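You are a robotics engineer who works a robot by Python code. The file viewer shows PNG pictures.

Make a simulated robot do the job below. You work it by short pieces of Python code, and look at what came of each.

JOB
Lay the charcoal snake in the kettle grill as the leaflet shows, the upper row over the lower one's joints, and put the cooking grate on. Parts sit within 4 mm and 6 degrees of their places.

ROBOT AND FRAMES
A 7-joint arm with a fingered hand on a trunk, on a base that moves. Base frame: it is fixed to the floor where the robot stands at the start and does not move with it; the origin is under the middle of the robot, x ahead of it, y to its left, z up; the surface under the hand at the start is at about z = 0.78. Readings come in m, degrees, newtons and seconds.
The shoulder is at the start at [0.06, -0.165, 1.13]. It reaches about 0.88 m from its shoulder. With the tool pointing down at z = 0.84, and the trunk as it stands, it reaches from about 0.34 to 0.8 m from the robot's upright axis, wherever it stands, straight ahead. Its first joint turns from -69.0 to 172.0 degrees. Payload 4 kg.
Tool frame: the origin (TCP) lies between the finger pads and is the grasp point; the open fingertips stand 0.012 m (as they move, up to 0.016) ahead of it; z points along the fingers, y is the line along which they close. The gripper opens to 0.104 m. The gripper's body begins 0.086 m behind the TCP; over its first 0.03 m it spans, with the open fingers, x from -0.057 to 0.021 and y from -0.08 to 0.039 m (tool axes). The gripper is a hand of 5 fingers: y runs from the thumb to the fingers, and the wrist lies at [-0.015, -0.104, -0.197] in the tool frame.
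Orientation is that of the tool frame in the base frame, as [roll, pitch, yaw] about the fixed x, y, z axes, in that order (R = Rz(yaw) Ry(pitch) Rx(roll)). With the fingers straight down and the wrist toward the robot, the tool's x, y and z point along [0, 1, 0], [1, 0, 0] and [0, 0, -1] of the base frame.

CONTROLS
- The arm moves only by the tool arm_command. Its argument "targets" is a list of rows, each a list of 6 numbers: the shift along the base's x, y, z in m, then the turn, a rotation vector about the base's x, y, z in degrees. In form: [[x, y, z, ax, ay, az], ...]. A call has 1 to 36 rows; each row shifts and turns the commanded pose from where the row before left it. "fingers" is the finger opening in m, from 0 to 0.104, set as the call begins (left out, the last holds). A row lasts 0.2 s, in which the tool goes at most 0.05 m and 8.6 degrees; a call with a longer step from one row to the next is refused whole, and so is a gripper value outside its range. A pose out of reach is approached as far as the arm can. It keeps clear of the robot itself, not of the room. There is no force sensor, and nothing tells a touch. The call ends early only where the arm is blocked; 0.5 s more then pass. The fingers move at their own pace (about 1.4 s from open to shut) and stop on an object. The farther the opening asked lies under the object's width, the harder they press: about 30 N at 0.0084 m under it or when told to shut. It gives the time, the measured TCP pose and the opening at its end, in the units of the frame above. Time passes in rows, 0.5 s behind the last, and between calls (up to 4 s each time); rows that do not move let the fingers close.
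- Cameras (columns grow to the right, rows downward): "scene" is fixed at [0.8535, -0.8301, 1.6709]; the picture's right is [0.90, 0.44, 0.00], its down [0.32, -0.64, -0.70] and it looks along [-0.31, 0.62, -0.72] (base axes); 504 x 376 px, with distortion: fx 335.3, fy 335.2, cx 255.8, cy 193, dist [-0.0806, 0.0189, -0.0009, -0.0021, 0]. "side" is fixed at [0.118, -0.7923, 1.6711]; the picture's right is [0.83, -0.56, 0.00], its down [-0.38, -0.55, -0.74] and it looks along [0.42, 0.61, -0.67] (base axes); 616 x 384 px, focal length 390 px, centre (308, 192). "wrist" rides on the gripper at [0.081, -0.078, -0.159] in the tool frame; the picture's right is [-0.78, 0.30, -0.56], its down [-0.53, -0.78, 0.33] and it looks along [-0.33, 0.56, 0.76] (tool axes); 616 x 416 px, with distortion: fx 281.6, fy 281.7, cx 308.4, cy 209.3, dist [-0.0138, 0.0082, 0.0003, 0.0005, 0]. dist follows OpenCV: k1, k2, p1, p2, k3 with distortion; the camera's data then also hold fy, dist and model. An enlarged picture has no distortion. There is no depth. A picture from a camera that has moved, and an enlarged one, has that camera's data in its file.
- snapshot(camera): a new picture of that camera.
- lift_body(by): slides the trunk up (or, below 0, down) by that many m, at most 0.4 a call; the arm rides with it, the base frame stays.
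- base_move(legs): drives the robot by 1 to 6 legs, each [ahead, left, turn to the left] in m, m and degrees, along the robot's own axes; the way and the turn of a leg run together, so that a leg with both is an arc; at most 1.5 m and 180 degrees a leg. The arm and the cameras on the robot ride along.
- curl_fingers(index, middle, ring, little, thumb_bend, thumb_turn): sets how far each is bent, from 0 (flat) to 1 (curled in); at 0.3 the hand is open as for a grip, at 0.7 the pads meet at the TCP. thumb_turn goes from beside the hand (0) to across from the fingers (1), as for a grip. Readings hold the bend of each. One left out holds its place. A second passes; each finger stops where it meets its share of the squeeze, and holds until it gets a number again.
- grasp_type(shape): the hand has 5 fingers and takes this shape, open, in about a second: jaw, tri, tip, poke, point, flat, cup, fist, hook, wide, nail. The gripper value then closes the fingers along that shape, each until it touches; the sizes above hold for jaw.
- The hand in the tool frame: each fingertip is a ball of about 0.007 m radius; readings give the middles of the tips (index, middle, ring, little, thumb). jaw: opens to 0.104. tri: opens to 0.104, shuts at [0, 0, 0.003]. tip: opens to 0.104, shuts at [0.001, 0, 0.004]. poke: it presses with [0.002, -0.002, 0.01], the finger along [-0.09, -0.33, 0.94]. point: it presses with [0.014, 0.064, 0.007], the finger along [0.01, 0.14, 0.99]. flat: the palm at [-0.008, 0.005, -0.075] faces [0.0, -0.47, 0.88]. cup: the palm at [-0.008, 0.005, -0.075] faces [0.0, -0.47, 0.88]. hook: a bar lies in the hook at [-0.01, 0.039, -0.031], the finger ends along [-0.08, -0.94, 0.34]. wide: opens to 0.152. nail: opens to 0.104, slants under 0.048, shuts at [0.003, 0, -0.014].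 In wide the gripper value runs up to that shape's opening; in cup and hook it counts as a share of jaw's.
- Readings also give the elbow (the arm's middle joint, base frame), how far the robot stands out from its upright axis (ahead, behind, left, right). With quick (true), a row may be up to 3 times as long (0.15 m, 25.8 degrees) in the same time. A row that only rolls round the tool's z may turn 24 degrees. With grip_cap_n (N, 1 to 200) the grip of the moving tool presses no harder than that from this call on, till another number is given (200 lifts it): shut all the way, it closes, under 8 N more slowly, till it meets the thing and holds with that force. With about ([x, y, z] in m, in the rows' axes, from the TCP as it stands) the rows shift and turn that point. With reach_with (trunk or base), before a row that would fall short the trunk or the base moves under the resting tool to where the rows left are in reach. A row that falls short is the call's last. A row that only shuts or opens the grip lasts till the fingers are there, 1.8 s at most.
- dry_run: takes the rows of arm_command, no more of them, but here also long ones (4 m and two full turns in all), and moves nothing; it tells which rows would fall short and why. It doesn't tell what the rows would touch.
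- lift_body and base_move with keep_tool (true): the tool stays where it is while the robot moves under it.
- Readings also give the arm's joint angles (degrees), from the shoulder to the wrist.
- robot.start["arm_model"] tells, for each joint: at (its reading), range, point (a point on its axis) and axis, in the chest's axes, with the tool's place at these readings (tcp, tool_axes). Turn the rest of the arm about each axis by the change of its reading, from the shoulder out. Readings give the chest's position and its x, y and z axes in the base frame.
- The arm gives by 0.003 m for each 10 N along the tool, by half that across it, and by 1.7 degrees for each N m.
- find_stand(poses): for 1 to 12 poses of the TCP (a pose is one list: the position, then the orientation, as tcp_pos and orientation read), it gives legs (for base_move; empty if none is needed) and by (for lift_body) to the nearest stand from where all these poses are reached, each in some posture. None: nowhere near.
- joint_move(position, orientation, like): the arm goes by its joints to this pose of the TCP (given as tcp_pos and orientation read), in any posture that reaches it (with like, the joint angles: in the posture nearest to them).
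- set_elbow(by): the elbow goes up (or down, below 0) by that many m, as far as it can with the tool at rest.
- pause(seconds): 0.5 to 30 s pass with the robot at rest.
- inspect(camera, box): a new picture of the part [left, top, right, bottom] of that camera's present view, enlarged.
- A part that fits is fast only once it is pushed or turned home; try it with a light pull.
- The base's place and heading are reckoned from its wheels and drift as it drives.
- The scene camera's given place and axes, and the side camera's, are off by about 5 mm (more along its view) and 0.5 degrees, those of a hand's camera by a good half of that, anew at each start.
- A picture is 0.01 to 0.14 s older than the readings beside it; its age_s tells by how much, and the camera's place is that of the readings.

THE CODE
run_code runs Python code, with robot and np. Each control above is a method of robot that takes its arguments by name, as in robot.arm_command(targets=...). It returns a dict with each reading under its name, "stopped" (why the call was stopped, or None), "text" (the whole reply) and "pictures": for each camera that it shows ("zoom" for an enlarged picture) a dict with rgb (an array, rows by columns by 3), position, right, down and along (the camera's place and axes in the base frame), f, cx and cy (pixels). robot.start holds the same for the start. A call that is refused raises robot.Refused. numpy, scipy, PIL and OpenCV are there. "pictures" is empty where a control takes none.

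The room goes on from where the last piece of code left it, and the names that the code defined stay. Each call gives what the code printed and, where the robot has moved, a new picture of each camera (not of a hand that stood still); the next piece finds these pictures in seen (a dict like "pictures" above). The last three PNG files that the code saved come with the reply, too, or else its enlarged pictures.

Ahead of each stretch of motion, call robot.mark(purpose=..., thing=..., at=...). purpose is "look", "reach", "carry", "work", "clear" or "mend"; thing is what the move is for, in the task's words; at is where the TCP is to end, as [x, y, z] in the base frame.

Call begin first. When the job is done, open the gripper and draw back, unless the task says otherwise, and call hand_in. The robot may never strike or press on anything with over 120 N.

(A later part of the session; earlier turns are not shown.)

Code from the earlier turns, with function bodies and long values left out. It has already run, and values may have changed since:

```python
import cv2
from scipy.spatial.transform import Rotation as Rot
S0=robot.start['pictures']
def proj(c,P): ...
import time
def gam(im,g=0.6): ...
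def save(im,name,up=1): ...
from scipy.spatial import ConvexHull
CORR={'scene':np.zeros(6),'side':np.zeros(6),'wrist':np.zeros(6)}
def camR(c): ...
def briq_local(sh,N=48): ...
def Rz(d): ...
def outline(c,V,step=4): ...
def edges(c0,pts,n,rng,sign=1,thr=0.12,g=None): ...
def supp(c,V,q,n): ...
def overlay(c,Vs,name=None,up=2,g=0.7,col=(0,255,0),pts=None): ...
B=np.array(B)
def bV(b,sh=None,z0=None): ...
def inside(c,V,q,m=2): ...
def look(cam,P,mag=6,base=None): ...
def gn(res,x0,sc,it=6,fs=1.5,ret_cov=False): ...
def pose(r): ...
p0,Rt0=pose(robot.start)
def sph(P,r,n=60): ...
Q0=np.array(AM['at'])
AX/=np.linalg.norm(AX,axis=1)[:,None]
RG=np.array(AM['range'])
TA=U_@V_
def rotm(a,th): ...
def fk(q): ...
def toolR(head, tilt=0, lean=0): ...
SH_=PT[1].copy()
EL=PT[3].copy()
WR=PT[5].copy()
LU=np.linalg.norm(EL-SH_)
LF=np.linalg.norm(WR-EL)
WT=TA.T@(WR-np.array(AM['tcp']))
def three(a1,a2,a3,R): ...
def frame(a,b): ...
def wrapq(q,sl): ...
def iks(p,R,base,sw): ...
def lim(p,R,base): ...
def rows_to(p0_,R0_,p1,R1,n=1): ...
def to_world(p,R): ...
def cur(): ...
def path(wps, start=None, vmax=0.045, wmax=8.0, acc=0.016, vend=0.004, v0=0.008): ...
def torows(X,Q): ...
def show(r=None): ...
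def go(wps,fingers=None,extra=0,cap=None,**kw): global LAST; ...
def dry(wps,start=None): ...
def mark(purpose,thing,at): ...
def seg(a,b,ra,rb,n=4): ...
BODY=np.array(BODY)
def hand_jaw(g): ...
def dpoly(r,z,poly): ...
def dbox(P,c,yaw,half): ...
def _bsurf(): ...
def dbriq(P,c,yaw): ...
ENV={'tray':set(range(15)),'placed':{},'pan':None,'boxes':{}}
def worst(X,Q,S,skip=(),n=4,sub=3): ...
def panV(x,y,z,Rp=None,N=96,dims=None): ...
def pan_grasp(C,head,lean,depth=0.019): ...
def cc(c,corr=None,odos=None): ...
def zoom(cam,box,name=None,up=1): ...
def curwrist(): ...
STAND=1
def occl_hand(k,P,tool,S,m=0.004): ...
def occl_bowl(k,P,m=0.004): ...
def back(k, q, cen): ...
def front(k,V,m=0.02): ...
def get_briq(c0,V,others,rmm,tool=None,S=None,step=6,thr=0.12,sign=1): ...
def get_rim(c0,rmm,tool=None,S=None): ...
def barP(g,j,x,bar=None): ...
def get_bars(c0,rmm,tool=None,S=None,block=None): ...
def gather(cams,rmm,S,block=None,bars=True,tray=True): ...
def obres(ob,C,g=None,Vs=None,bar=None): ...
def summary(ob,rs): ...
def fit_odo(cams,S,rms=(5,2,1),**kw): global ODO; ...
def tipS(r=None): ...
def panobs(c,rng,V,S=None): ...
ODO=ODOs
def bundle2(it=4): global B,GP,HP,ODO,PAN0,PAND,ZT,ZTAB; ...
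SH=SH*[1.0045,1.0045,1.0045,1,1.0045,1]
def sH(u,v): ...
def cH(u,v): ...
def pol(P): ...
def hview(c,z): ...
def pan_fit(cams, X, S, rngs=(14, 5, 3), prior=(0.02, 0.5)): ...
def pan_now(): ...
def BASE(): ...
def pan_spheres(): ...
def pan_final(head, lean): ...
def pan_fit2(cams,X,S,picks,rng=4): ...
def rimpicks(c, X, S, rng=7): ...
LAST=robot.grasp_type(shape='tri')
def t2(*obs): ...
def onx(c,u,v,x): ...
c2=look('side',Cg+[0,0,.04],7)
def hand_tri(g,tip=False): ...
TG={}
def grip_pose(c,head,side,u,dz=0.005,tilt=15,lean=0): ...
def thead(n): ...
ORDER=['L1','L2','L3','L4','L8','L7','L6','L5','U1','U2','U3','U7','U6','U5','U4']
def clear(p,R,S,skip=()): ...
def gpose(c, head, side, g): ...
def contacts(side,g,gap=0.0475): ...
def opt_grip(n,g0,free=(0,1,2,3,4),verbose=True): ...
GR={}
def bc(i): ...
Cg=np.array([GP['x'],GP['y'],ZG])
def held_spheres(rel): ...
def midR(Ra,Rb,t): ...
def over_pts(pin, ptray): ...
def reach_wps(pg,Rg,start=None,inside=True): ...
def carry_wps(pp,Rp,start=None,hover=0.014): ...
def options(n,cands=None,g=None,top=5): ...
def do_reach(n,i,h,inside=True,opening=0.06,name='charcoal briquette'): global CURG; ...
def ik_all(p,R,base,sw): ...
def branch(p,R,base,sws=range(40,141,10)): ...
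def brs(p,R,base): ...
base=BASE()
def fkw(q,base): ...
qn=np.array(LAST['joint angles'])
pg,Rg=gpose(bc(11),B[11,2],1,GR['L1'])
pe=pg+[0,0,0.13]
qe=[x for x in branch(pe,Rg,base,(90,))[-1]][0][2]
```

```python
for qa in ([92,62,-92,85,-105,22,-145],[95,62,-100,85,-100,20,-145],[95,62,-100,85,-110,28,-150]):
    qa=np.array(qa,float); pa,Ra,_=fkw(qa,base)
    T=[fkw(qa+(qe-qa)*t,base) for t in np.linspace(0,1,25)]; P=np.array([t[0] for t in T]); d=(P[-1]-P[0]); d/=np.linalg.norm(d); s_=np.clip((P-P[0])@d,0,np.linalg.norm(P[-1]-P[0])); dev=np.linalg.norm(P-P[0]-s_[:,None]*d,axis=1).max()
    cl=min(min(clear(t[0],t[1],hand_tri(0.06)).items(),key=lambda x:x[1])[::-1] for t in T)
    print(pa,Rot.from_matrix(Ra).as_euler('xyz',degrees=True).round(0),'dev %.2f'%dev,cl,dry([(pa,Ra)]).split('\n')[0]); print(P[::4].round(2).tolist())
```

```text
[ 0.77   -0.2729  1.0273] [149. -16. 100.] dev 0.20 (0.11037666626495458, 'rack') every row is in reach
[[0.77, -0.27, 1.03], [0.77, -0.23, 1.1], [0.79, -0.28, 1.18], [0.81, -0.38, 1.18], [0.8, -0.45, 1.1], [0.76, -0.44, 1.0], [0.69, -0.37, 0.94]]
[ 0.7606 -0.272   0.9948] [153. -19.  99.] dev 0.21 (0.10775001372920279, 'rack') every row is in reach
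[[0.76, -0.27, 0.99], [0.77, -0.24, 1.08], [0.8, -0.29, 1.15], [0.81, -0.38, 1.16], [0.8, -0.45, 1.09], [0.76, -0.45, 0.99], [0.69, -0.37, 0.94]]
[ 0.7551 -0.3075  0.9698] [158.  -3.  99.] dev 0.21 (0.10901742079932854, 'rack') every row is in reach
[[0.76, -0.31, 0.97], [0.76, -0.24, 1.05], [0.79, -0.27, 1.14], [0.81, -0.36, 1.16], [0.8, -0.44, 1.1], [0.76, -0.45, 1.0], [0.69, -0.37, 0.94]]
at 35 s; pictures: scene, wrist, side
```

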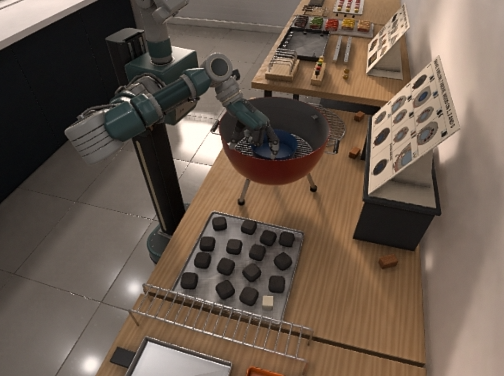

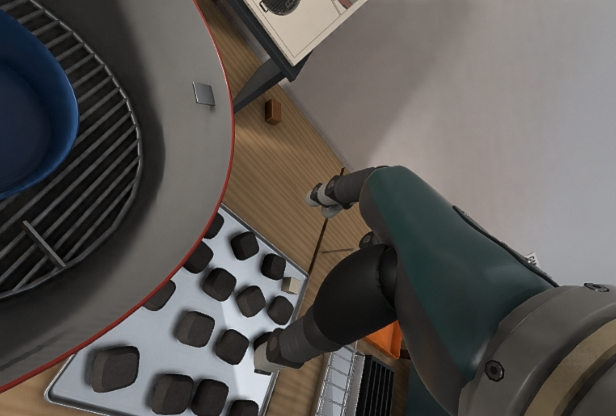

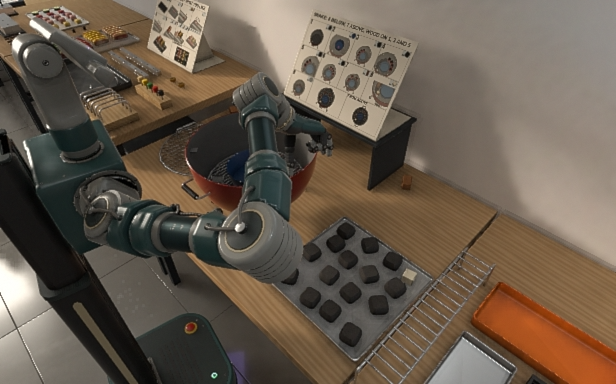

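```python
qa=np.array([95,62,-100,88,-108,33,-150.]); qb=np.array([92,62,-100,82,82,-33,10.])
pa,Ra,_=fkw(qa,base); pb,Rb_,_=fkw(qb,base)
T=[fkw(qa+(qb-qa)*t,base) for t in np.linspace(0,1,25)]; P=np.array([t[0] for t in T]); print(pa,pb,np.linalg.norm(P-pa,axis=1).max(),Rot.from_matrix(Rb_).as_euler('xyz',degrees=True),Rot.from_matrix(Rg).as_euler('xyz',degrees=True))
print(min(min(clear(t[0],t[1],hand_tri(0.06)).items(),key=lambda x:x[1])[::-1] for t in T))
wp=[((cur()[0]+pa)/2+[0,-0.02,0.03],midR(cur()[1],Ra,0.5),0.1),(pa,Ra)]; X,Q=path(wp); w=worst(X,Q,hand_tri(0.09)); d=dry(wp).split('\n')[0]; print(w,d)
def jmove(p,R,like):
    global LAST
    pr=Rz(-ODO[2])@(np.array(p)-[ODO[0],ODO[1],0]); e=Rot.from_matrix(Rz(-ODO[2])@R).as_euler('xyz',degrees=True)
    LAST=robot.joint_move(position=pr.round(4).tolist(),orientation=e.round(2).tolist(),like=[float(v) for v in like]); print('err',(cur()[0]-p)*1000); show()
if d.startswith('every') and w[0][1]>25:
    mark('reach','charcoal briquette',pg); go(wp,fingers=0.06); print(LAST['fingertips'])
```

```text
[ 0.7347 -0.2894  0.9544] [ 0.7316 -0.3272  0.9178] 0.16732375327671423 [167.3108   2.5733 104.5734] [-179.6783    7.129   109.9666]
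(0.0865498804172535, 'b11')
[('bowl', 70.7, np.float64(0.0)), ('b7', 115.2, np.float64(9.0)), ('b11', 126.4, np.float64(9.0)), ('tab', 133.6, np.float64(0.0))] every row is in reach
rows 9 err mm [ 3.2  1.5 -0.4] deg [ 0.02 -0.25 -0.1 ]
t 39.8 tcp [ 0.7378 -0.2879  0.954 ] gap 0.0589 stopped None q [97.2, 61.4, -103.5, 87.8, -108.4, 31.2, -148.6] elb [0.2888, -0.4557, 1.1502]
[[0.008, 0.0355, 0.0039], [-0.0093, 0.037, 0.0036], [-0.0252, -0.0073, -0.0552], [-0.0375, -0.008, -0.0618], [-0.0007, -0.0371, 0.003]]
at 40 s; pictures: scene, wrist, side
```

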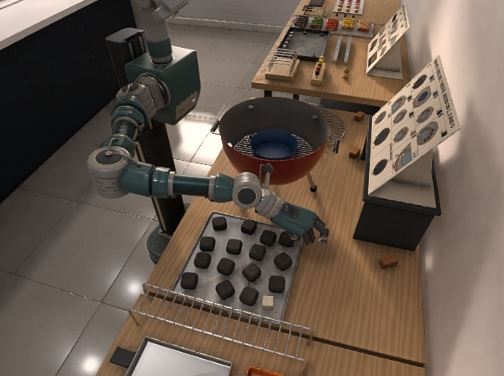

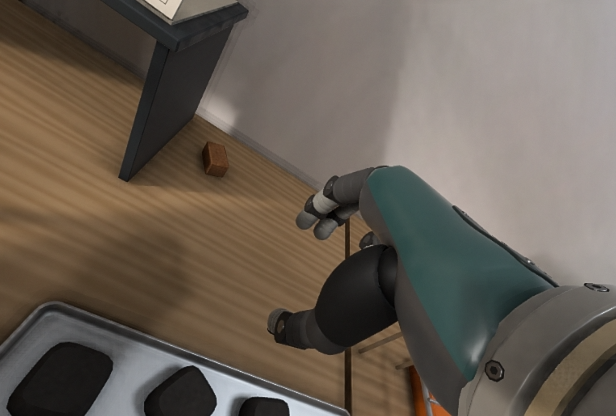

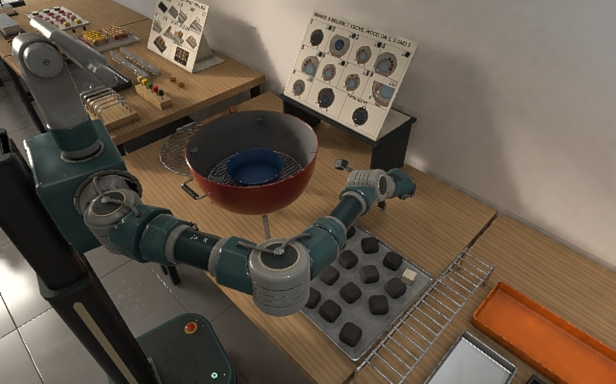

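```python
h4=look('scene',cur()[0]+[-0.02,0,0.03],6); h4d=look('side',cur()[0]+[-0.02,0,0.03],6); h4w=zoom('wrist',[240,150,440,370]); L4_=LAST
overlay(h4,tipS(),'a.png'); overlay(h4w,tipS(),'b.png')
jmove(pb,Rb_,qb)
```

```text
err [-0.0287 -0.1064 -1.0486]
t 44.4 tcp [ 0.7315 -0.3273  0.9168] gap 0.0589 stopped None q [87.2, 62.2, -93.5, 82.0, 79.4, -34.7, 9.6] elb [0.283, -0.459, 1.1243]
at 44 s; pictures: scene, wrist, side, a.png, b.png
```

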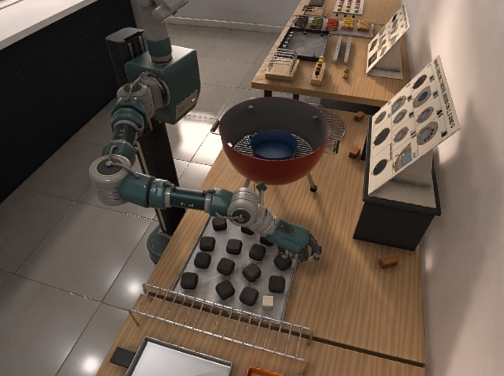

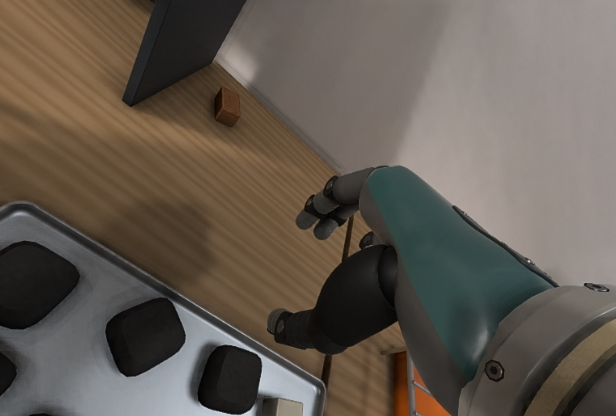

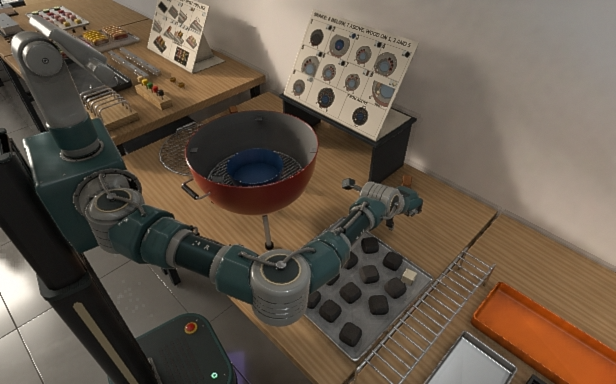

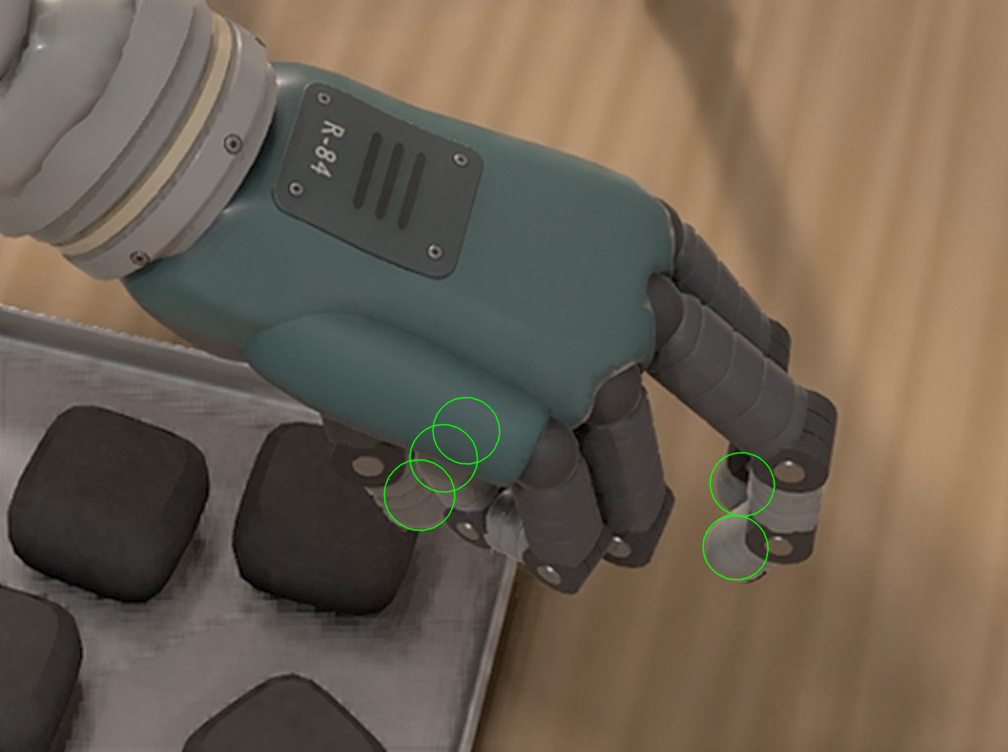

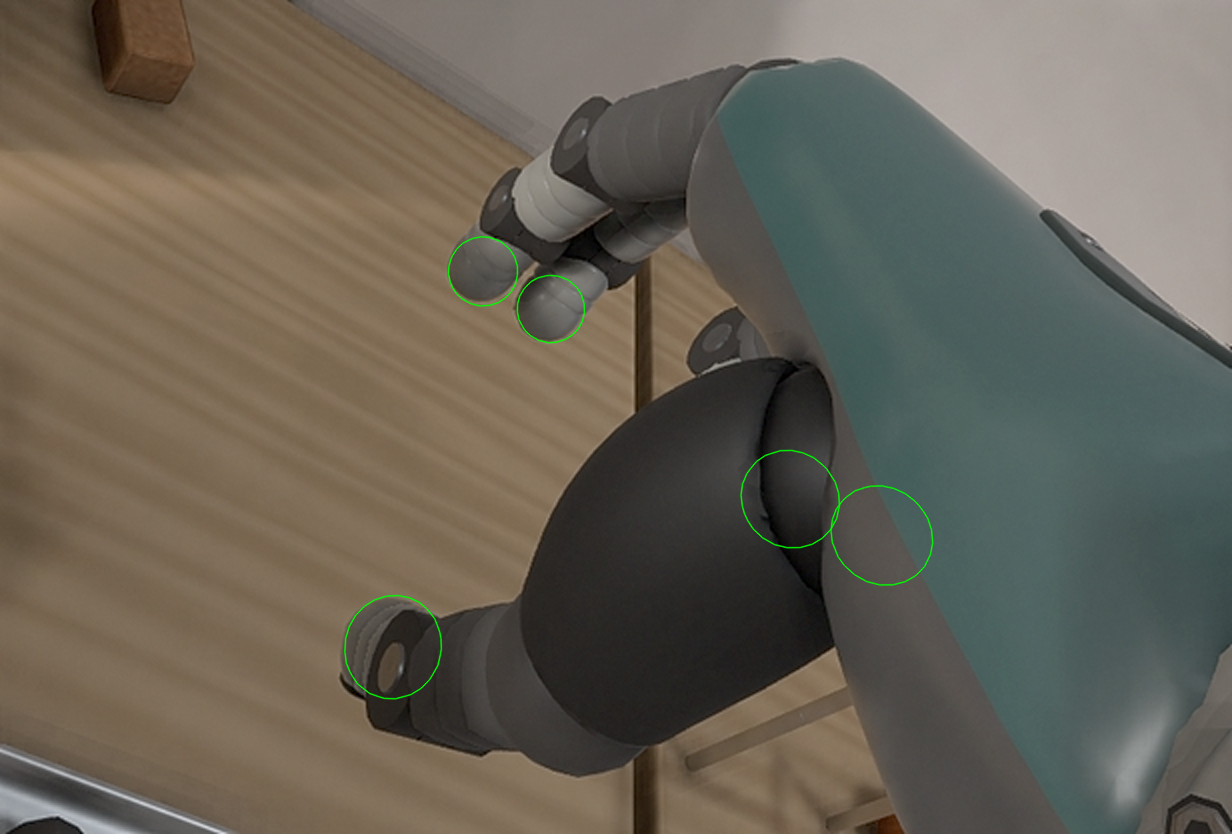

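```python
Ls=LAST; LAST=L4_
print('thIP',onx(h4,368/2,466/2,-0.007),onx(h4w,392/2,667/2,0.009)); print('midPIP',onx(h4,789/2,471/2,-0.018),'midDIP',onx(h4,779/2,545/2,-0.0163)); print('idxPIP',onx(h4w,577/2,132/2,0.02),'idxDIP',onx(h4w,502/2,202/2,0.0165),'ringPIP',onx(h4,619/2,546/2,-0.038),'litPIP',onx(h4,548/2,574/2,-0.052))
LAST=Ls
def cam_shift(cams,S,rmm=(3,1.5),**kw):
    # the shift of the wrist camera that best lays the known things onto its pictures
    global ODO
    keep=CORR['wrist'].copy(); Rc=camR(cc(cams[0])); d=np.zeros(3); R0_=cams[0]['_R']
    for r_ in rmm:
        ob=gather(cams,r_,S,**kw)
        if not ob: CORR['wrist']=keep; return None
        Vs={i:bV(B[i]) for i in ENV['tray']}
        s=gn(lambda x:np.r_[np.concatenate(obres(ob,lambda c:cc(c,{'wrist':keep+np.r_[Rc.T@x,0,0,0]}),None,Vs)),x/0.002],d,[1e-3]*3,4,1.0); d=s.x; CORR['wrist']=keep+np.r_[Rc.T@d,0,0,0]
    sm=summary(ob,obres(ob,cc)); CORR['wrist']=keep; print('cam shift mm',(d*1000).round(1),sm); return d
V5=[zoom('wrist',[0,230,290,416])]; cam_shift(V5,hand_tri(0.06),bars=False)
wp,ok=do_reach('L1',11,20,False)
if ok: go(wp)
```

```text
thIP [-0.007  -0.0433 -0.0157] [ 0.009  -0.0449 -0.0184]
midPIP [-0.018   0.057  -0.0373] midDIP [-0.0163  0.0497 -0.0083]
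idxPIP [ 0.02    0.0409 -0.0393] idxDIP [ 0.0165  0.0404 -0.012 ] ringPIP [-0.038   0.0241 -0.0351] litPIP [-0.052   0.0134 -0.0434]
cam shift mm [0.5 0.9 0.6] {'b': (193, 0.31)}
reach 8 [('b11', 5.7, np.float64(7.0)), ('b10', 17.4, np.float64(7.0)), ('b14', 27.0, np.float64(7.0)), ('b7', 39.0, np.float64(7.0)), ('rack', 60.8, np.float64(7.0))] every row is in reach
rows 7 err mm [1.2 1.3 2. ] deg [-0.21 -0.21 -0.06]
t 46.9 tcp [ 0.6935 -0.366   0.8097] gap 0.0589 stopped None q [79.3, 60.8, -96.4, 75.9, 82.6, -36.2, -3.1] elb [0.2861, -0.4516, 1.1021]
at 47 s; pictures: scene, wrist, side, 201_zoom.png
```

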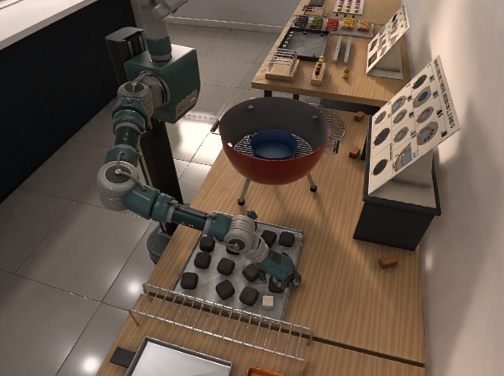

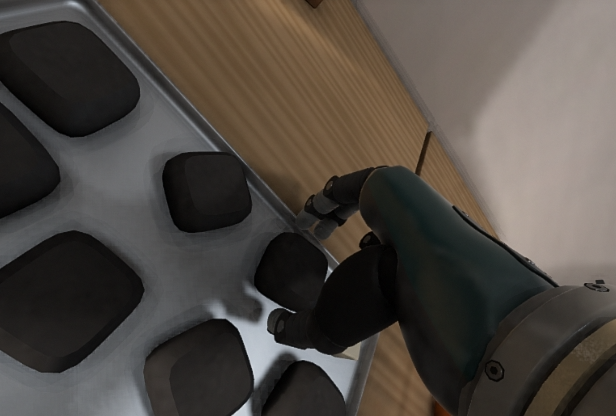

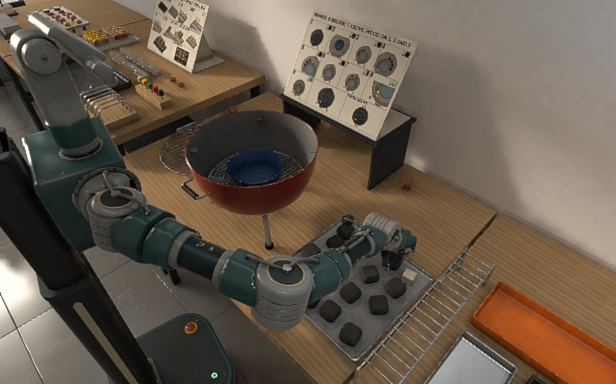

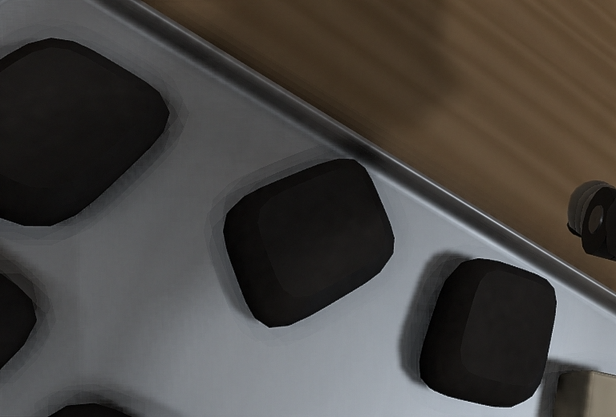

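```python
def hand_tri(g,tip=False):
    y=g/2+0.007; f=(0.104-g)/0.104; S=[]; ip=(0.001,-0.0514+0.0175*f,-0.0196+0.005*f); mc=(0.004,-0.042+0.004*f,-0.05)
    S+=seg((-0.0007,-y,0.003),ip,0.0078,0.009,6)+seg(ip,mc,0.009,0.011)+seg(mc,(0.002,-0.028,-0.085),0.011,0.017)
    for j,(x,zt,dip,pip,mcp) in enumerate([(0.008,0.0038,(0.009,0.051-0.025*f,-0.012),(0.011,0.043-0.006*f,-0.038),(0.011,0.02,-0.079)),(-0.0093,0.0036,(-0.010,0.0646-0.035*f,-0.0115+0.007*f),(-0.011,0.063-0.014*f,-0.0406+0.008*f),(-0.011,0.025,-0.077))]):
        if tip and j==1: S+=seg(mcp,(-0.011,0.03,-0.03),0.011,0.0095)+seg((-0.011,0.03,-0.03),(-0.011,0.002,-0.03),0.0095,0.008); continue
        S+=seg((x,y,zt),dip,0.007,0.008,4)+seg(dip,pip,0.008,0.0095)+seg(pip,mcp,0.0095,0.011)
    S+=seg((-0.03,0.022,-0.078),(-0.030,0.024,-0.035),0.011,0.0095)+seg((-0.030,0.024,-0.035),(-0.028,0.0,-0.036),0.0095,0.008)+seg((-0.028,0.0,-0.036),(-0.0257,-0.0068,-0.055),0.008,0.007)
    S+=seg((-0.047,0.017,-0.08),(-0.045,0.0134,-0.0435),0.01,0.0085)+seg((-0.045,0.0134,-0.0435),(-0.04,-0.004,-0.045),0.0085,0.0075)
    return np.vstack([S,BODY])
def bVR(c,R): return briq_local(SH)@R.T+c
def fit_briq(cams,c,R,S,others=(),rmm=(3,1.5,1),sig=(0.004,0.004,0.004,6,6,10),thr=0.08,top=True,name=None,tool=None,signs=(1,)):
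    c0_=np.array(c); R0_=np.array(R); x=np.zeros(6); tool=tool or cur(); L=briq_local(SH)
    Vf=lambda x:L@(Rot.from_rotvec(x[3:]).as_matrix()@R0_).T+c0_+x[:3]; sg=np.r_[sig[:3],np.radians(sig[3:])]
    for r_ in rmm:
        ob=[]; V=Vf(x)
        for cm in cams:
            k=cc(cm); oth=[v for v in others if np.linalg.norm(v.mean(0)-k['position'])<np.linalg.norm(V.mean(0)-k['position'])+0.05]
            if not front(k,V): continue
            ppm=k['f']/((V.mean(0)-k['position'])@camR(k)[:,2]); rng=max(2.5,r_*ppm/1000); st=max(3,ppm*0.0012)
            for isTop in ((0,1) if top else (0,)):
                W_=V[-48:] if isTop else V; p,n=outline(k,W_,st); X=back(k,p,W_.mean(0)); ok=~occl_bowl(k,X,0.002)
                if S is not None: ok&=~occl_hand(k,back(k,p,W_.mean(0)+0.012*(V.mean(0)-k['position'])/np.linalg.norm(V.mean(0)-k['position'])),tool,S,0.002)
                for V2 in oth:
                    if front(k,V2) and (not isTop or V2[:,2].max()>V[:,2].max()+0.005): ok&=~inside(k,V2,p,rng*0.7)
                if isTop: ok&=inside(k,V,p,-rng-1)
                if ok.sum()<4: continue
                q,nn=edges(cm,p[ok],n[ok],rng,0 if (isTop or signs==(0,)) else 1,thr*(0.5 if isTop else 1))
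                if len(q)>3: ob.append((k,isTop,q,nn,1000/ppm/max(0.15,400/ppm)))
        if not ob: print('no edges'); return c0_,R0_,None
        s=gn(lambda y:np.concatenate([w*0.6*supp(k,Vf(y)[-48:] if t else Vf(y),q,n) for k,t,q,n,w in ob]+[y/sg]),x,[1e-3]*3+[0.02]*3,5,0.7); x=s.x
    info=dict(n=[len(o_[2]) for o_ in ob],med=round(float(np.median(np.abs(s.fun[:-6]))),2),sd=np.r_[s.sd[:3]*1000,np.degrees(s.sd[3:])].round(1))
    if name:
        V=Vf(x); ims=[]
        for cm in cams:
            k=cc(cm)
            if not front(k,V): continue
            im=overlay(cm,[V,V[-48:]],None,1,0.5); uv=proj(k,V); ce=uv.mean(0); h=max(np.ptp(uv[:,0]),np.ptp(uv[:,1]))*0.8
            M=np.array([[220/h,0,220-ce[0]*220/h],[0,220/h,220-ce[1]*220/h]]); im=cv2.warpAffine(gam(cm['rgb'],0.5),M,(440,440),flags=cv2.INTER_CUBIC)
            for W_ in (V,V[-48:]):
                u=(proj(k,W_)-.5)@M[:,:2].T+M[:,2]; hh=ConvexHull(u)
                for pt in u[hh.vertices]: cv2.circle(im,(int(round(pt[0])),int(round(pt[1]))),1,(0,255,0),-1)
            ims.append(im)
        save(np.hstack(ims),name)
    return c0_+x[:3],Rot.from_rotvec(x[3:]).as_matrix()@R0_,info
def wlook(P,mag=3.5): return look('wrist',P,mag,dict(LAST['pictures']['wrist'],stand=STAND) if LAST.get('pictures') and 'wrist' in LAST['pictures'] else None)
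def ypr(R): e=Rot.from_matrix(R).as_euler('ZYX',degrees=True); return e.round(1)
def do_close(cap=12,name='a.png',w=0.047):
    global LAST,REL
    n,i,h,pg,Rg=CURG; oth=[bV(B[j]) for j in ENV['tray'] if j!=i]
    c,Rb,info=fit_briq([wlook(bc(i))],bc(i),Rz(B[i,2]),hand_tri(LAST['finger_gap']),oth,sig=(0.002,0.002,0.0005,0.1,0.1,1)); print('seen',((c-bc(i))*1000).round(1),ypr(Rb),info)
    p,R=cur(); rows=torows(np.array([p,pg+(c-bc(i))]),Rot.from_matrix([R,Rg]))
    LAST=robot.arm_command(targets=rows+[[0]*6]*2,fingers=0.0,grip_cap_n=cap); p,R=cur(); print('err',((p-pg-(c-bc(i)))*1000).round(1),'gap',LAST['finger_gap'],LAST['fingertips'][0],LAST['fingertips'][1],LAST['fingertips'][4])
    c2,Rb2,info=fit_briq([wlook(c)],c,Rb,hand_tri(0.046),oth,sig=(0.003,0.003,0.001,2,2,6),name=name); print('gripped: moved',((c2-c)*1000).round(1),ypr(Rb2),info)
    Rb2=Rb2@Rz(90*round((h-B[i,2])/90)); REL=(R.T@(c2-p),R.T@Rb2); ENV['tray'].discard(i)
do_close()
```

```text
seen [-0.6 -0.9  0.4] [19.2 -0.1  0. ] {'n': [97, 46], 'med': 0.2, 'sd': array([0.1, 0.1, 0.2, 0.1, 0.1, 0.2])}
err [-1.8 -2.4 -0.9] gap 0.0443 [0.0088, 0.0283, 0.0043] [-0.0087, 0.0293, 0.0043] [-0.0002, -0.0309, 0.0026]
gripped: moved [-2.1 -0.3 -1.3] [14.1  8.4 -0.2] {'n': [54, 33], 'med': 0.59, 'sd': array([0.3, 0.1, 0.3, 0.2, 0.3, 0.4])}
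at 48 s; pictures: scene, wrist, side, a.png
```

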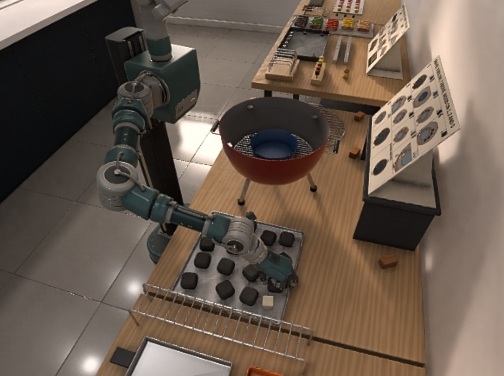

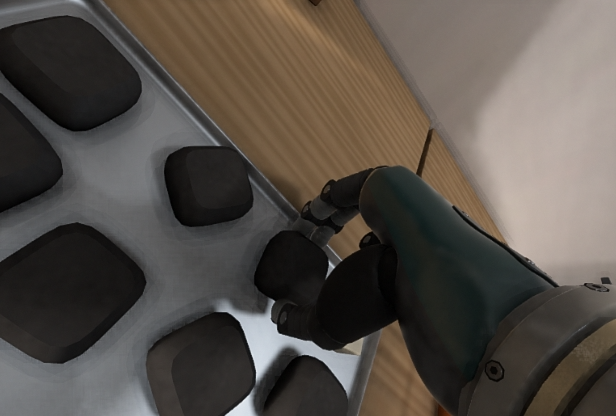

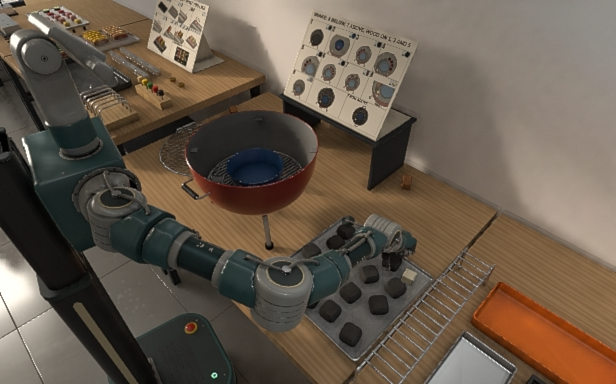

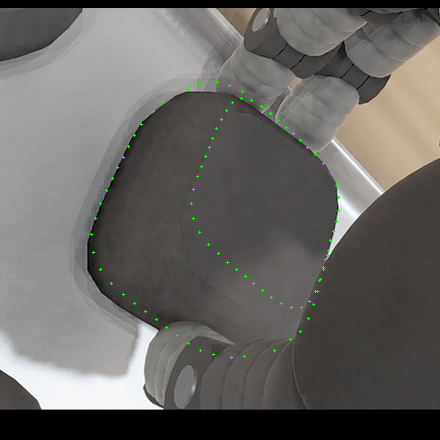

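```python
MNT=(Rt0.T@(S0['wrist']['position']-p0),Rt0.T@camR(S0['wrist'])); print(MNT[0])
def pose_from_cam(c):
    R=camR(c)@MNT[1].T; return np.array(c['position'])-R@MNT[0],R
c=curwrist(); pf,Rf=pose_from_cam(c); pl,Rl=pose(LAST); print('fresh - last',(pf-pl)*1000,np.degrees(Rot.from_matrix(Rf@Rl.T).as_rotvec()))
pq,_=pose_from_cam(LAST['pictures']['wrist']); print('pic in call - last',(pq-pl)*1000)
cw=wlook(bc(11),4); cs_=look('scene',bc(11),8); cd_=look('side',bc(11),8)
c2,Rb2,info=fit_briq([cw],bc(11)+[-0.002,-0.002,0],Rz(B[11,2]),hand_tri(0.046),[bV(B[j]) for j in ENV['tray']],rmm=(2,1),sig=(0.003,0.003,0.001,1,1,6),top=False,name='a.png'); print((c2-bc(11))*1000,ypr(Rb2),info)
save(gam(cw['rgb'],0.45),'b.png',2); save(np.hstack([gam(cs_['rgb'])[:376],gam(cd_['rgb'])[:376]]),'c.png')
```

```text
[ 0.0814 -0.0784 -0.1593]
fresh - last [0.2225 0.2302 0.4237] [-0.1371 -0.076  -0.0008]
Traceback (most recent call last):
  File "code65", line 5, in <module>
    pq,_=pose_from_cam(LAST['pictures']['wrist']); print('pic in call - last',(pq-pl)*1000)
                       ~~~~~~~~~~~~~~~~^^^^^^^^^
KeyError: 'wrist'
at 48 s; pictures: none, as the robot has not moved
```

```python
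def wlook(P,mag=3.5): return look('wrist',P,mag)
cw=wlook(bc(11),4); cs_=look('scene',bc(11),8); cd_=look('side',bc(11),8)
c2,Rb2,info=fit_briq([cw],bc(11)+[-0.002,-0.002,0],Rz(B[11,2]),hand_tri(0.046),[bV(B[j]) for j in ENV['tray']],rmm=(2,1),sig=(0.003,0.003,0.001,1,1,6),top=False,name='a.png'); print((c2-bc(11))*1000,ypr(Rb2),info)
save(gam(cw['rgb'],0.45),'b.png',2); save(np.hstack([gam(cs_['rgb'])[:376],gam(cd_['rgb'])[:376]]),'c.png')
```

```text
[-4.3119 -1.6158 -0.6912] [20.1 -0.7  0. ] {'n': [90], 'med': 0.13, 'sd': array([0.2, 0.1, 0.3, 0.7, 0.6, 0.4])}
at 48 s; pictures: a.png, b.png, c.png
```

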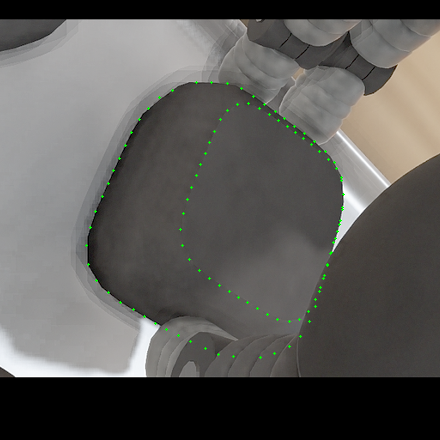

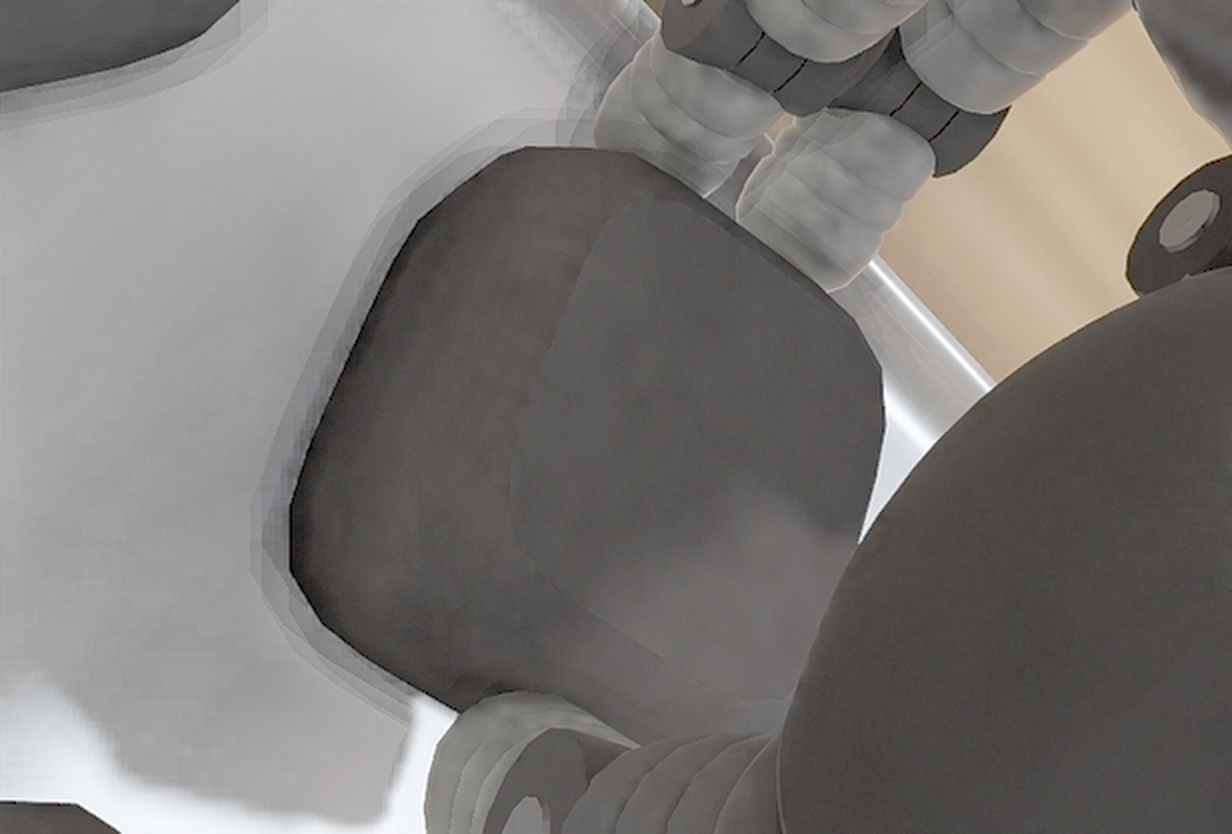

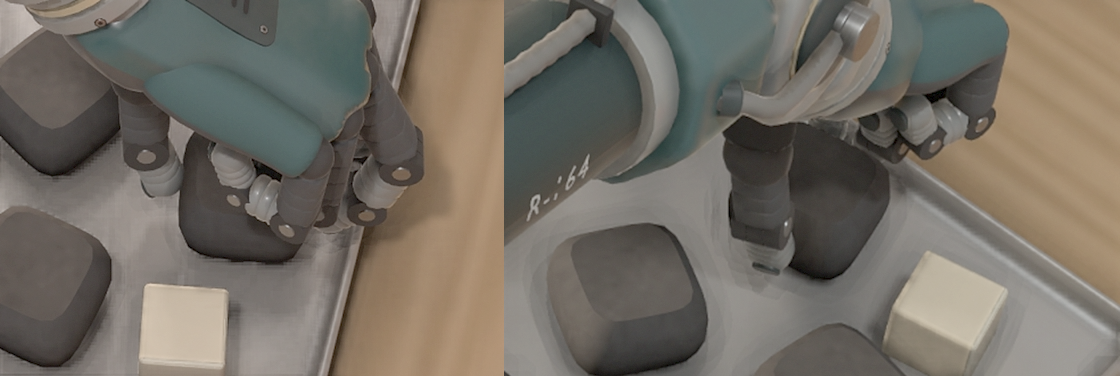

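```python
NOW=None
def sync(wait=0.0):
    global NOW
    if wait: time.sleep(wait)
    c=curwrist(); NOW=(LAST,pose_from_cam(c),c); return c
def cur():
    if NOW is not None and NOW[0] is LAST: return to_world(*NOW[1])
    return to_world(*pose(LAST))
def wlook(P,mag=3.5): return look('wrist',P,mag,NOW[2] if NOW is not None and NOW[0] is LAST else None)
sync(); p,R=cur(); Rb2=Rz(ypr(Rb2)[0]); REL=(R.T@(c2-p),R.T@Rb2); print(REL[0])
def place_pose(n,rel=None,off=(0,0,0),level=True):
    rel=rel or REL; t=TG[n]; Rt_=Rz(thead(n)); R=Rt_@rel[1].T; return t['c']+Rz(t['az'])@np.array(off)-R@rel[0],R
def placedV(skip=None): return [bVR(c,Rz(y)) for k,(c,y) in ENV['placed'].items() if k!=skip]
def do_carry(n,hover=0.014,off=(0,0,0)):
    pp,Rp=place_pose(n,off=off); wp=carry_wps(pp,Rp,hover=hover); X,Q=path(wp); d=dry(wp+[(pp,Rp)]).split('\n')[0]
    w=worst(X,Q,hand_tri(0.046),('floor',),3,2); w2=worst(X,Q,held_spheres(REL),('floor',),3,2); fin=sorted((round(v*1000,1),k) for k,v in clear(pp,Rp,hand_tri(0.046)).items())[:3]
    print('carry',len(X),w,'held',w2,'final',fin,d)
    if not d.startswith('every') or min(x[1] for x in w+w2)<2: print('NOT MOVED'); return False
    mark('carry','charcoal briquette',pp); go(wp); a=cur()[0]; sync(1.0); print('settled',((cur()[0]-a)*1000).round(1),'err',((cur()[0]-wp[-1][0])*1000).round(1)); return True
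def held_fit(name='a.png',cams=None,sig=(0.002,0.002,0.002,3,3,3),rmm=(2.5,1.2,0.8)):
    p,R=cur(); c=p+R@REL[0]; Rb=R@REL[1]; cams=cams or [wlook(c,4)]
    c2,Rb2,info=fit_briq(cams,c,Rb,hand_tri(0.046),placedV(),rmm=rmm,sig=sig,top=False,name=name,thr=0.04,signs=(0,)); print('held: shift',((c2-c)*1000).round(1),'ypr',ypr(Rb),'->',ypr(Rb2),info); return c2,Rb2,cams
if do_carry('L1'):
    c2,Rb2,cams=held_fit(); save(gam(cams[0]['rgb'],0.45),'b.png',1.5)
```

```text
[ 0.0014 -0.0016  0.0099]
carry 24 [('tab', 15.3, np.float64(23.0)), ('b10', 17.3, np.float64(0.0)), ('holder', 19.2, np.float64(23.0))] held [('pan', 8.7, np.float64(21.0)), ('holder', 10.6, np.float64(23.0)), ('bowl', 19.9, np.float64(23.0))] final [(5.5, 'holder'), (7.6, 'pan'), (13.2, 'floor')] every row is in reach
rows 23 err mm [ 0.2  1.6 -2. ] deg [-0.03  0.13  0.43]
t 53.7 tcp [0.4298 0.131  0.9523] gap 0.0409 stopped None q [104.5, 12.7, -97.4, 126.1, 61.1, -78.1, 81.8] elb [0.4361, -0.2212, 1.2132]
settled [-0.  -1.   0.5] err [ 0.2  0.6 -1.4]
held: shift [ 0.2 -0.1  0. ] ypr [35.6  0.1  0.1] -> [35.4  0.6  0.2] {'n': [31], 'med': 0.27, 'sd': array([1.4, 0.4, 1.4, 1.6, 1. , 1.2])}
at 54 s; pictures: scene, wrist, side, a.png, b.png
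```

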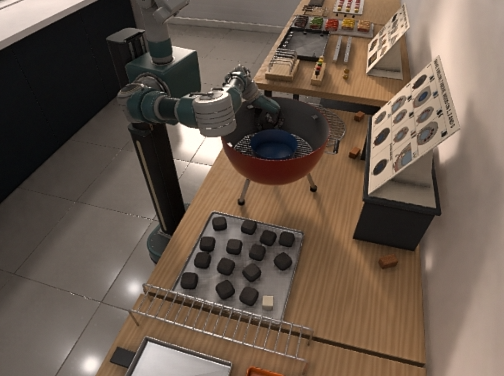

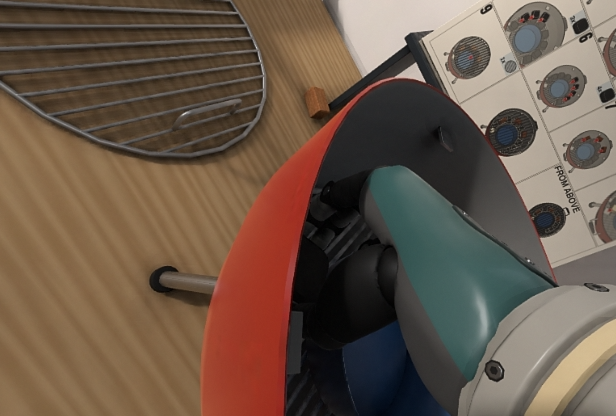

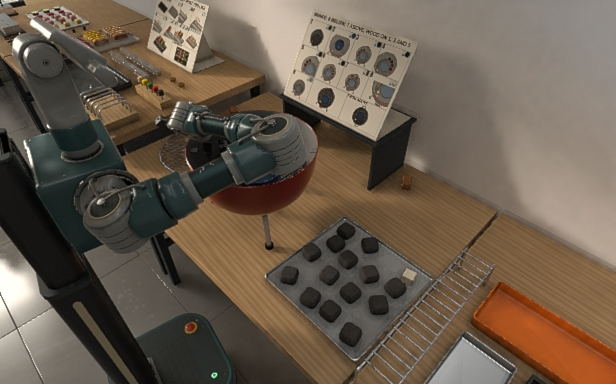

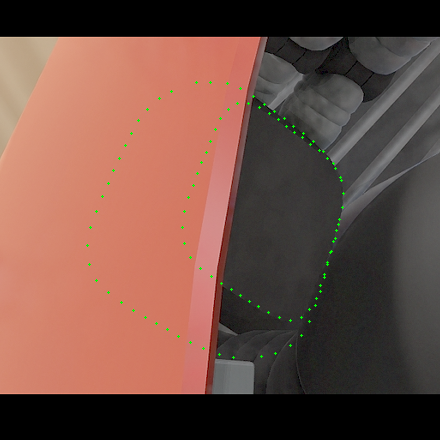

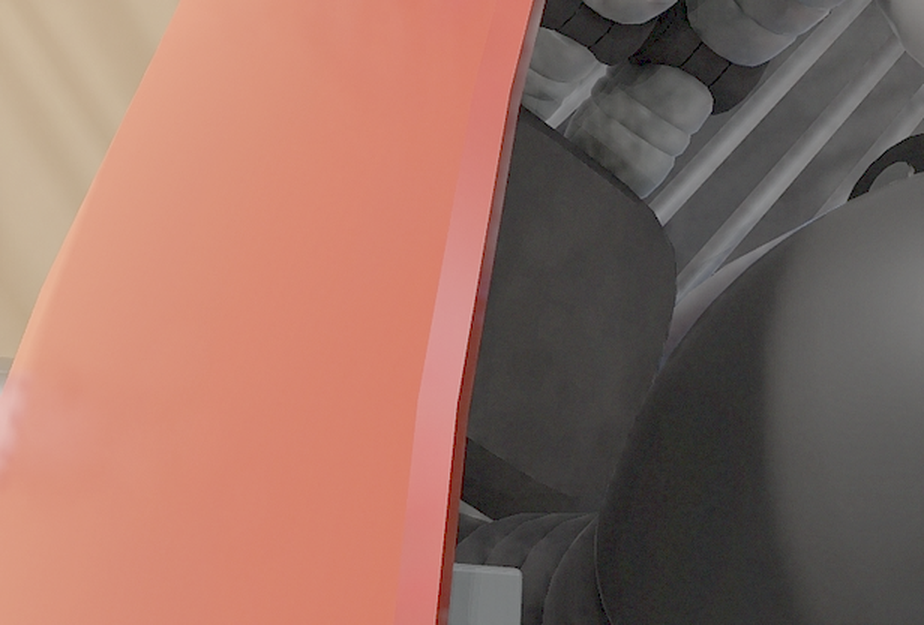

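```python
p,R=cur(); c=p+R@REL[0]; print(LAST['fingertips'])
cs_=look('scene',c,8); cd_=look('side',c,8)
def show2(cams,Vs,name,half=0.055,cen=None,size=440,g=0.5):
    ims=[]
    for cm in cams:
        k=cc(cm); ce=proj(k,cen)[0]; h=half*k['f']/((cen-k['position'])@camR(k)[:,2]); s=size/2/h; M=np.array([[s,0,size/2-(ce[0]-.5)*s],[0,s,size/2-(ce[1]-.5)*s]]); im=cv2.warpAffine(gam(cm['rgb'],g),M,(size,size),flags=cv2.INTER_CUBIC)
        for W_ in Vs:
            if not front(k,W_): continue
            pts,_=outline(k,W_,6/s)
            for pt in (pts-.5)@M[:,:2].T+M[:,2]:
                x,y=int(round(pt[0])),int(round(pt[1]))
                if 0<=x<size-1 and 0<=y<size-1: im[y:y+2,x:x+2]=(0,255,0)
        ims.append(im)
    save(np.hstack(ims),name)
def tipS(r=None):
    p,R=cur(); return [sph(p+R@np.array(t),0.007 if i<4 else 0.008,200) for i,t in enumerate(LAST['fingertips'])]
V=bVR(c,R@REL[1]); show2([cs_,cd_],[V,V[-48:]]+[tipS()[j] for j in (0,1,4)],'a.png',cen=c,size=600)
d=cam_shift([zoom('wrist',[200,60,560,416])],hand_tri(0.046),bars=False,tray=False)
```

```text
[[0.0079, 0.027, 0.004], [-0.01, 0.0274, 0.0041], [-0.0248, -0.0052, -0.0658], [-0.0367, -0.0055, -0.0699], [0.0, -0.0305, 0.003]]
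cam shift mm [ 0.  -0.   0.7] {'rim': (106, 0.19)}
at 54 s; pictures: a.png
```

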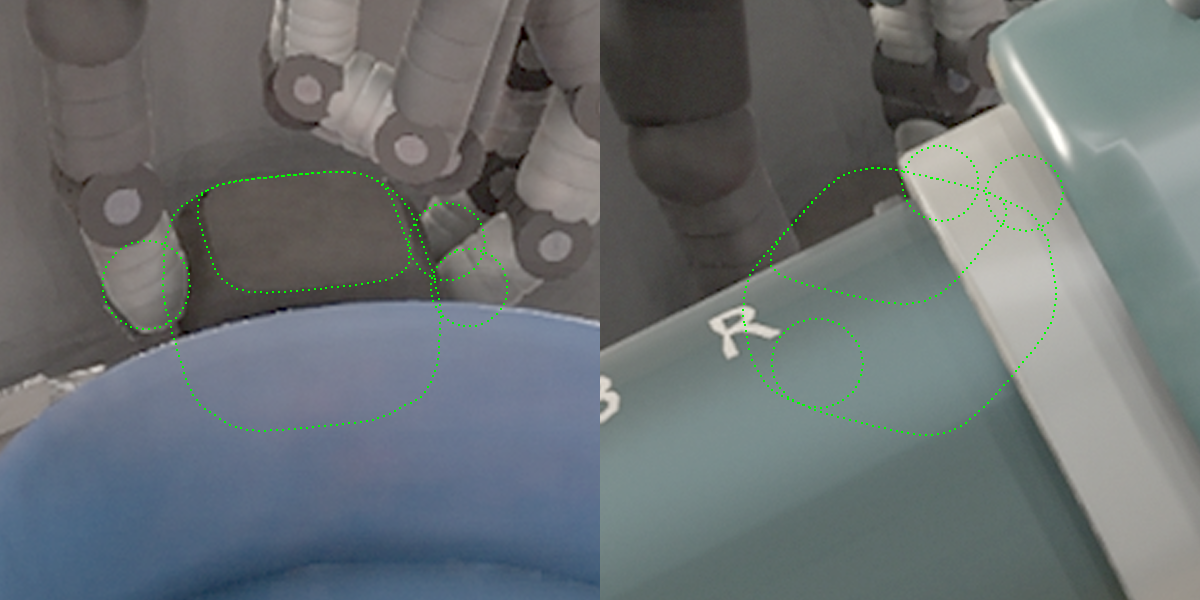

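```python
RES={}
def do_place(n,off=(0,0,0),opening=0.052,lift=0.045,corr=(0,0,0),name='a.png'):
    global LAST
    pp,Rp=place_pose(n,off=off); pp=pp+np.array(corr)
    go([(pp,Rp,0,0.008)],vend=0.002); sync(1.0); e=cur()[0]-pp; print('at place err',(e*1000).round(1))
    if np.abs(e[:2]).max()>0.0018 or e[2]>0.002:
        go([(pp,Rp)]); sync(1.0); e=cur()[0]-pp; print('again err',(e*1000).round(1))
    p,R=cur(); c=p+R@REL[0]; Rb=R@REL[1]; inw=(Cg-c)*[1,1,0]; inw/=np.linalg.norm(inw); up=p+[0,0,lift]+0.002*inw
    mark('clear','charcoal briquette',up)
    LAST=robot.arm_command(targets=[[0]*6],fingers=opening); print('opened',LAST['finger_gap'])
    go([(p+[0,0,0.015],R,0.005,0.01),(up,R)]); sync(0.8)
    c[2]=TG[n]['c'][2]; ENV['placed'][n]=(c,ypr(Rb)[0]); return check(n,name)
def check(n,name='a.png',rmm=(3,1.5,1),use=('wrist','scene','side'),S=None,update=True):
    c,y=ENV['placed'][n]; c=np.array(c); cams=[wlook(c,4) if u=='wrist' else look(u,c,8) for u in use]; S=hand_tri(LAST['finger_gap']) if S is None else S
    c2,Rb2,info=fit_briq(cams,c,Rz(y),np.vstack([S,arm_spheres()]),placedV(n)+[panV(*ENV['pan'])],rmm=rmm,sig=(0.003,0.003,0.0005,0.3,0.3,4),top=True,thr=0.05,signs=(0,))
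    t=TG[n]; e=Rz(t['az']).T@(c2-t['c'])*1000; dy=(ypr(Rb2)[0]-t['az']+45)%90-45; print('RESULT',n,'radial %.1f tangential %.1f z %.1f yaw %.1f'%(*e,dy),info)
    if update: ENV['placed'][n]=(c2,ypr(Rb2)[0]); RES[n]=(e.round(1),round(dy,1))
    if name: V=bVR(c2,Rb2); show2(cams,[V,V[-48:]],name,0.045,c2,400)
    return cams
def arm_spheres():
    p,R=cur(); b=BASE(); _,_,ps=fkw(np.array(LAST['joint angles']),b); el=Rz(ODO[2])@np.array(LAST['elbow'])+[ODO[0],ODO[1],0]; w=p+R@WT
    S=np.array(seg(ps[1],el,0.055,0.055,8)+seg(el,w,0.05,0.045,9)+[np.r_[el,0.08]]); S[:,:3]=(S[:,:3]-p)@R; return S
_=do_place('L1',corr=(0,0,-0.0005))
```

```text
rows 2 err mm [-0.8  0.2  1. ] deg [-0.14  0.3  -0.1 ]
t 54.4 tcp [0.4288 0.1296 0.9408] gap 0.0409 stopped None q [103.8, 12.4, -99.2, 126.5, 59.2, -77.7, 83.5] elb [0.4353, -0.2207, 1.2072]
at place err [ 0.6 -1.4  1.3]
opened 0.0529
rows 4 err mm [-1.   1.2  0.3] deg [-0.07 -0.39 -0.06]
t 57.3 tcp [0.4304 0.1276 0.9864] gap 0.0529 stopped None q [108.0, 14.0, -93.7, 126.0, 66.4, -79.5, 79.7] elb [0.429, -0.2255, 1.2344]
RESULT L1 radial -0.4 tangential 0.9 z -1.3 yaw -1.0 {'n': [87, 74, 25], 'med': 0.3, 'sd': array([0.1, 0. , 0.1, 0.1, 0.1, 0.2])}
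at 57 s; pictures: scene, wrist, side, a.png
```

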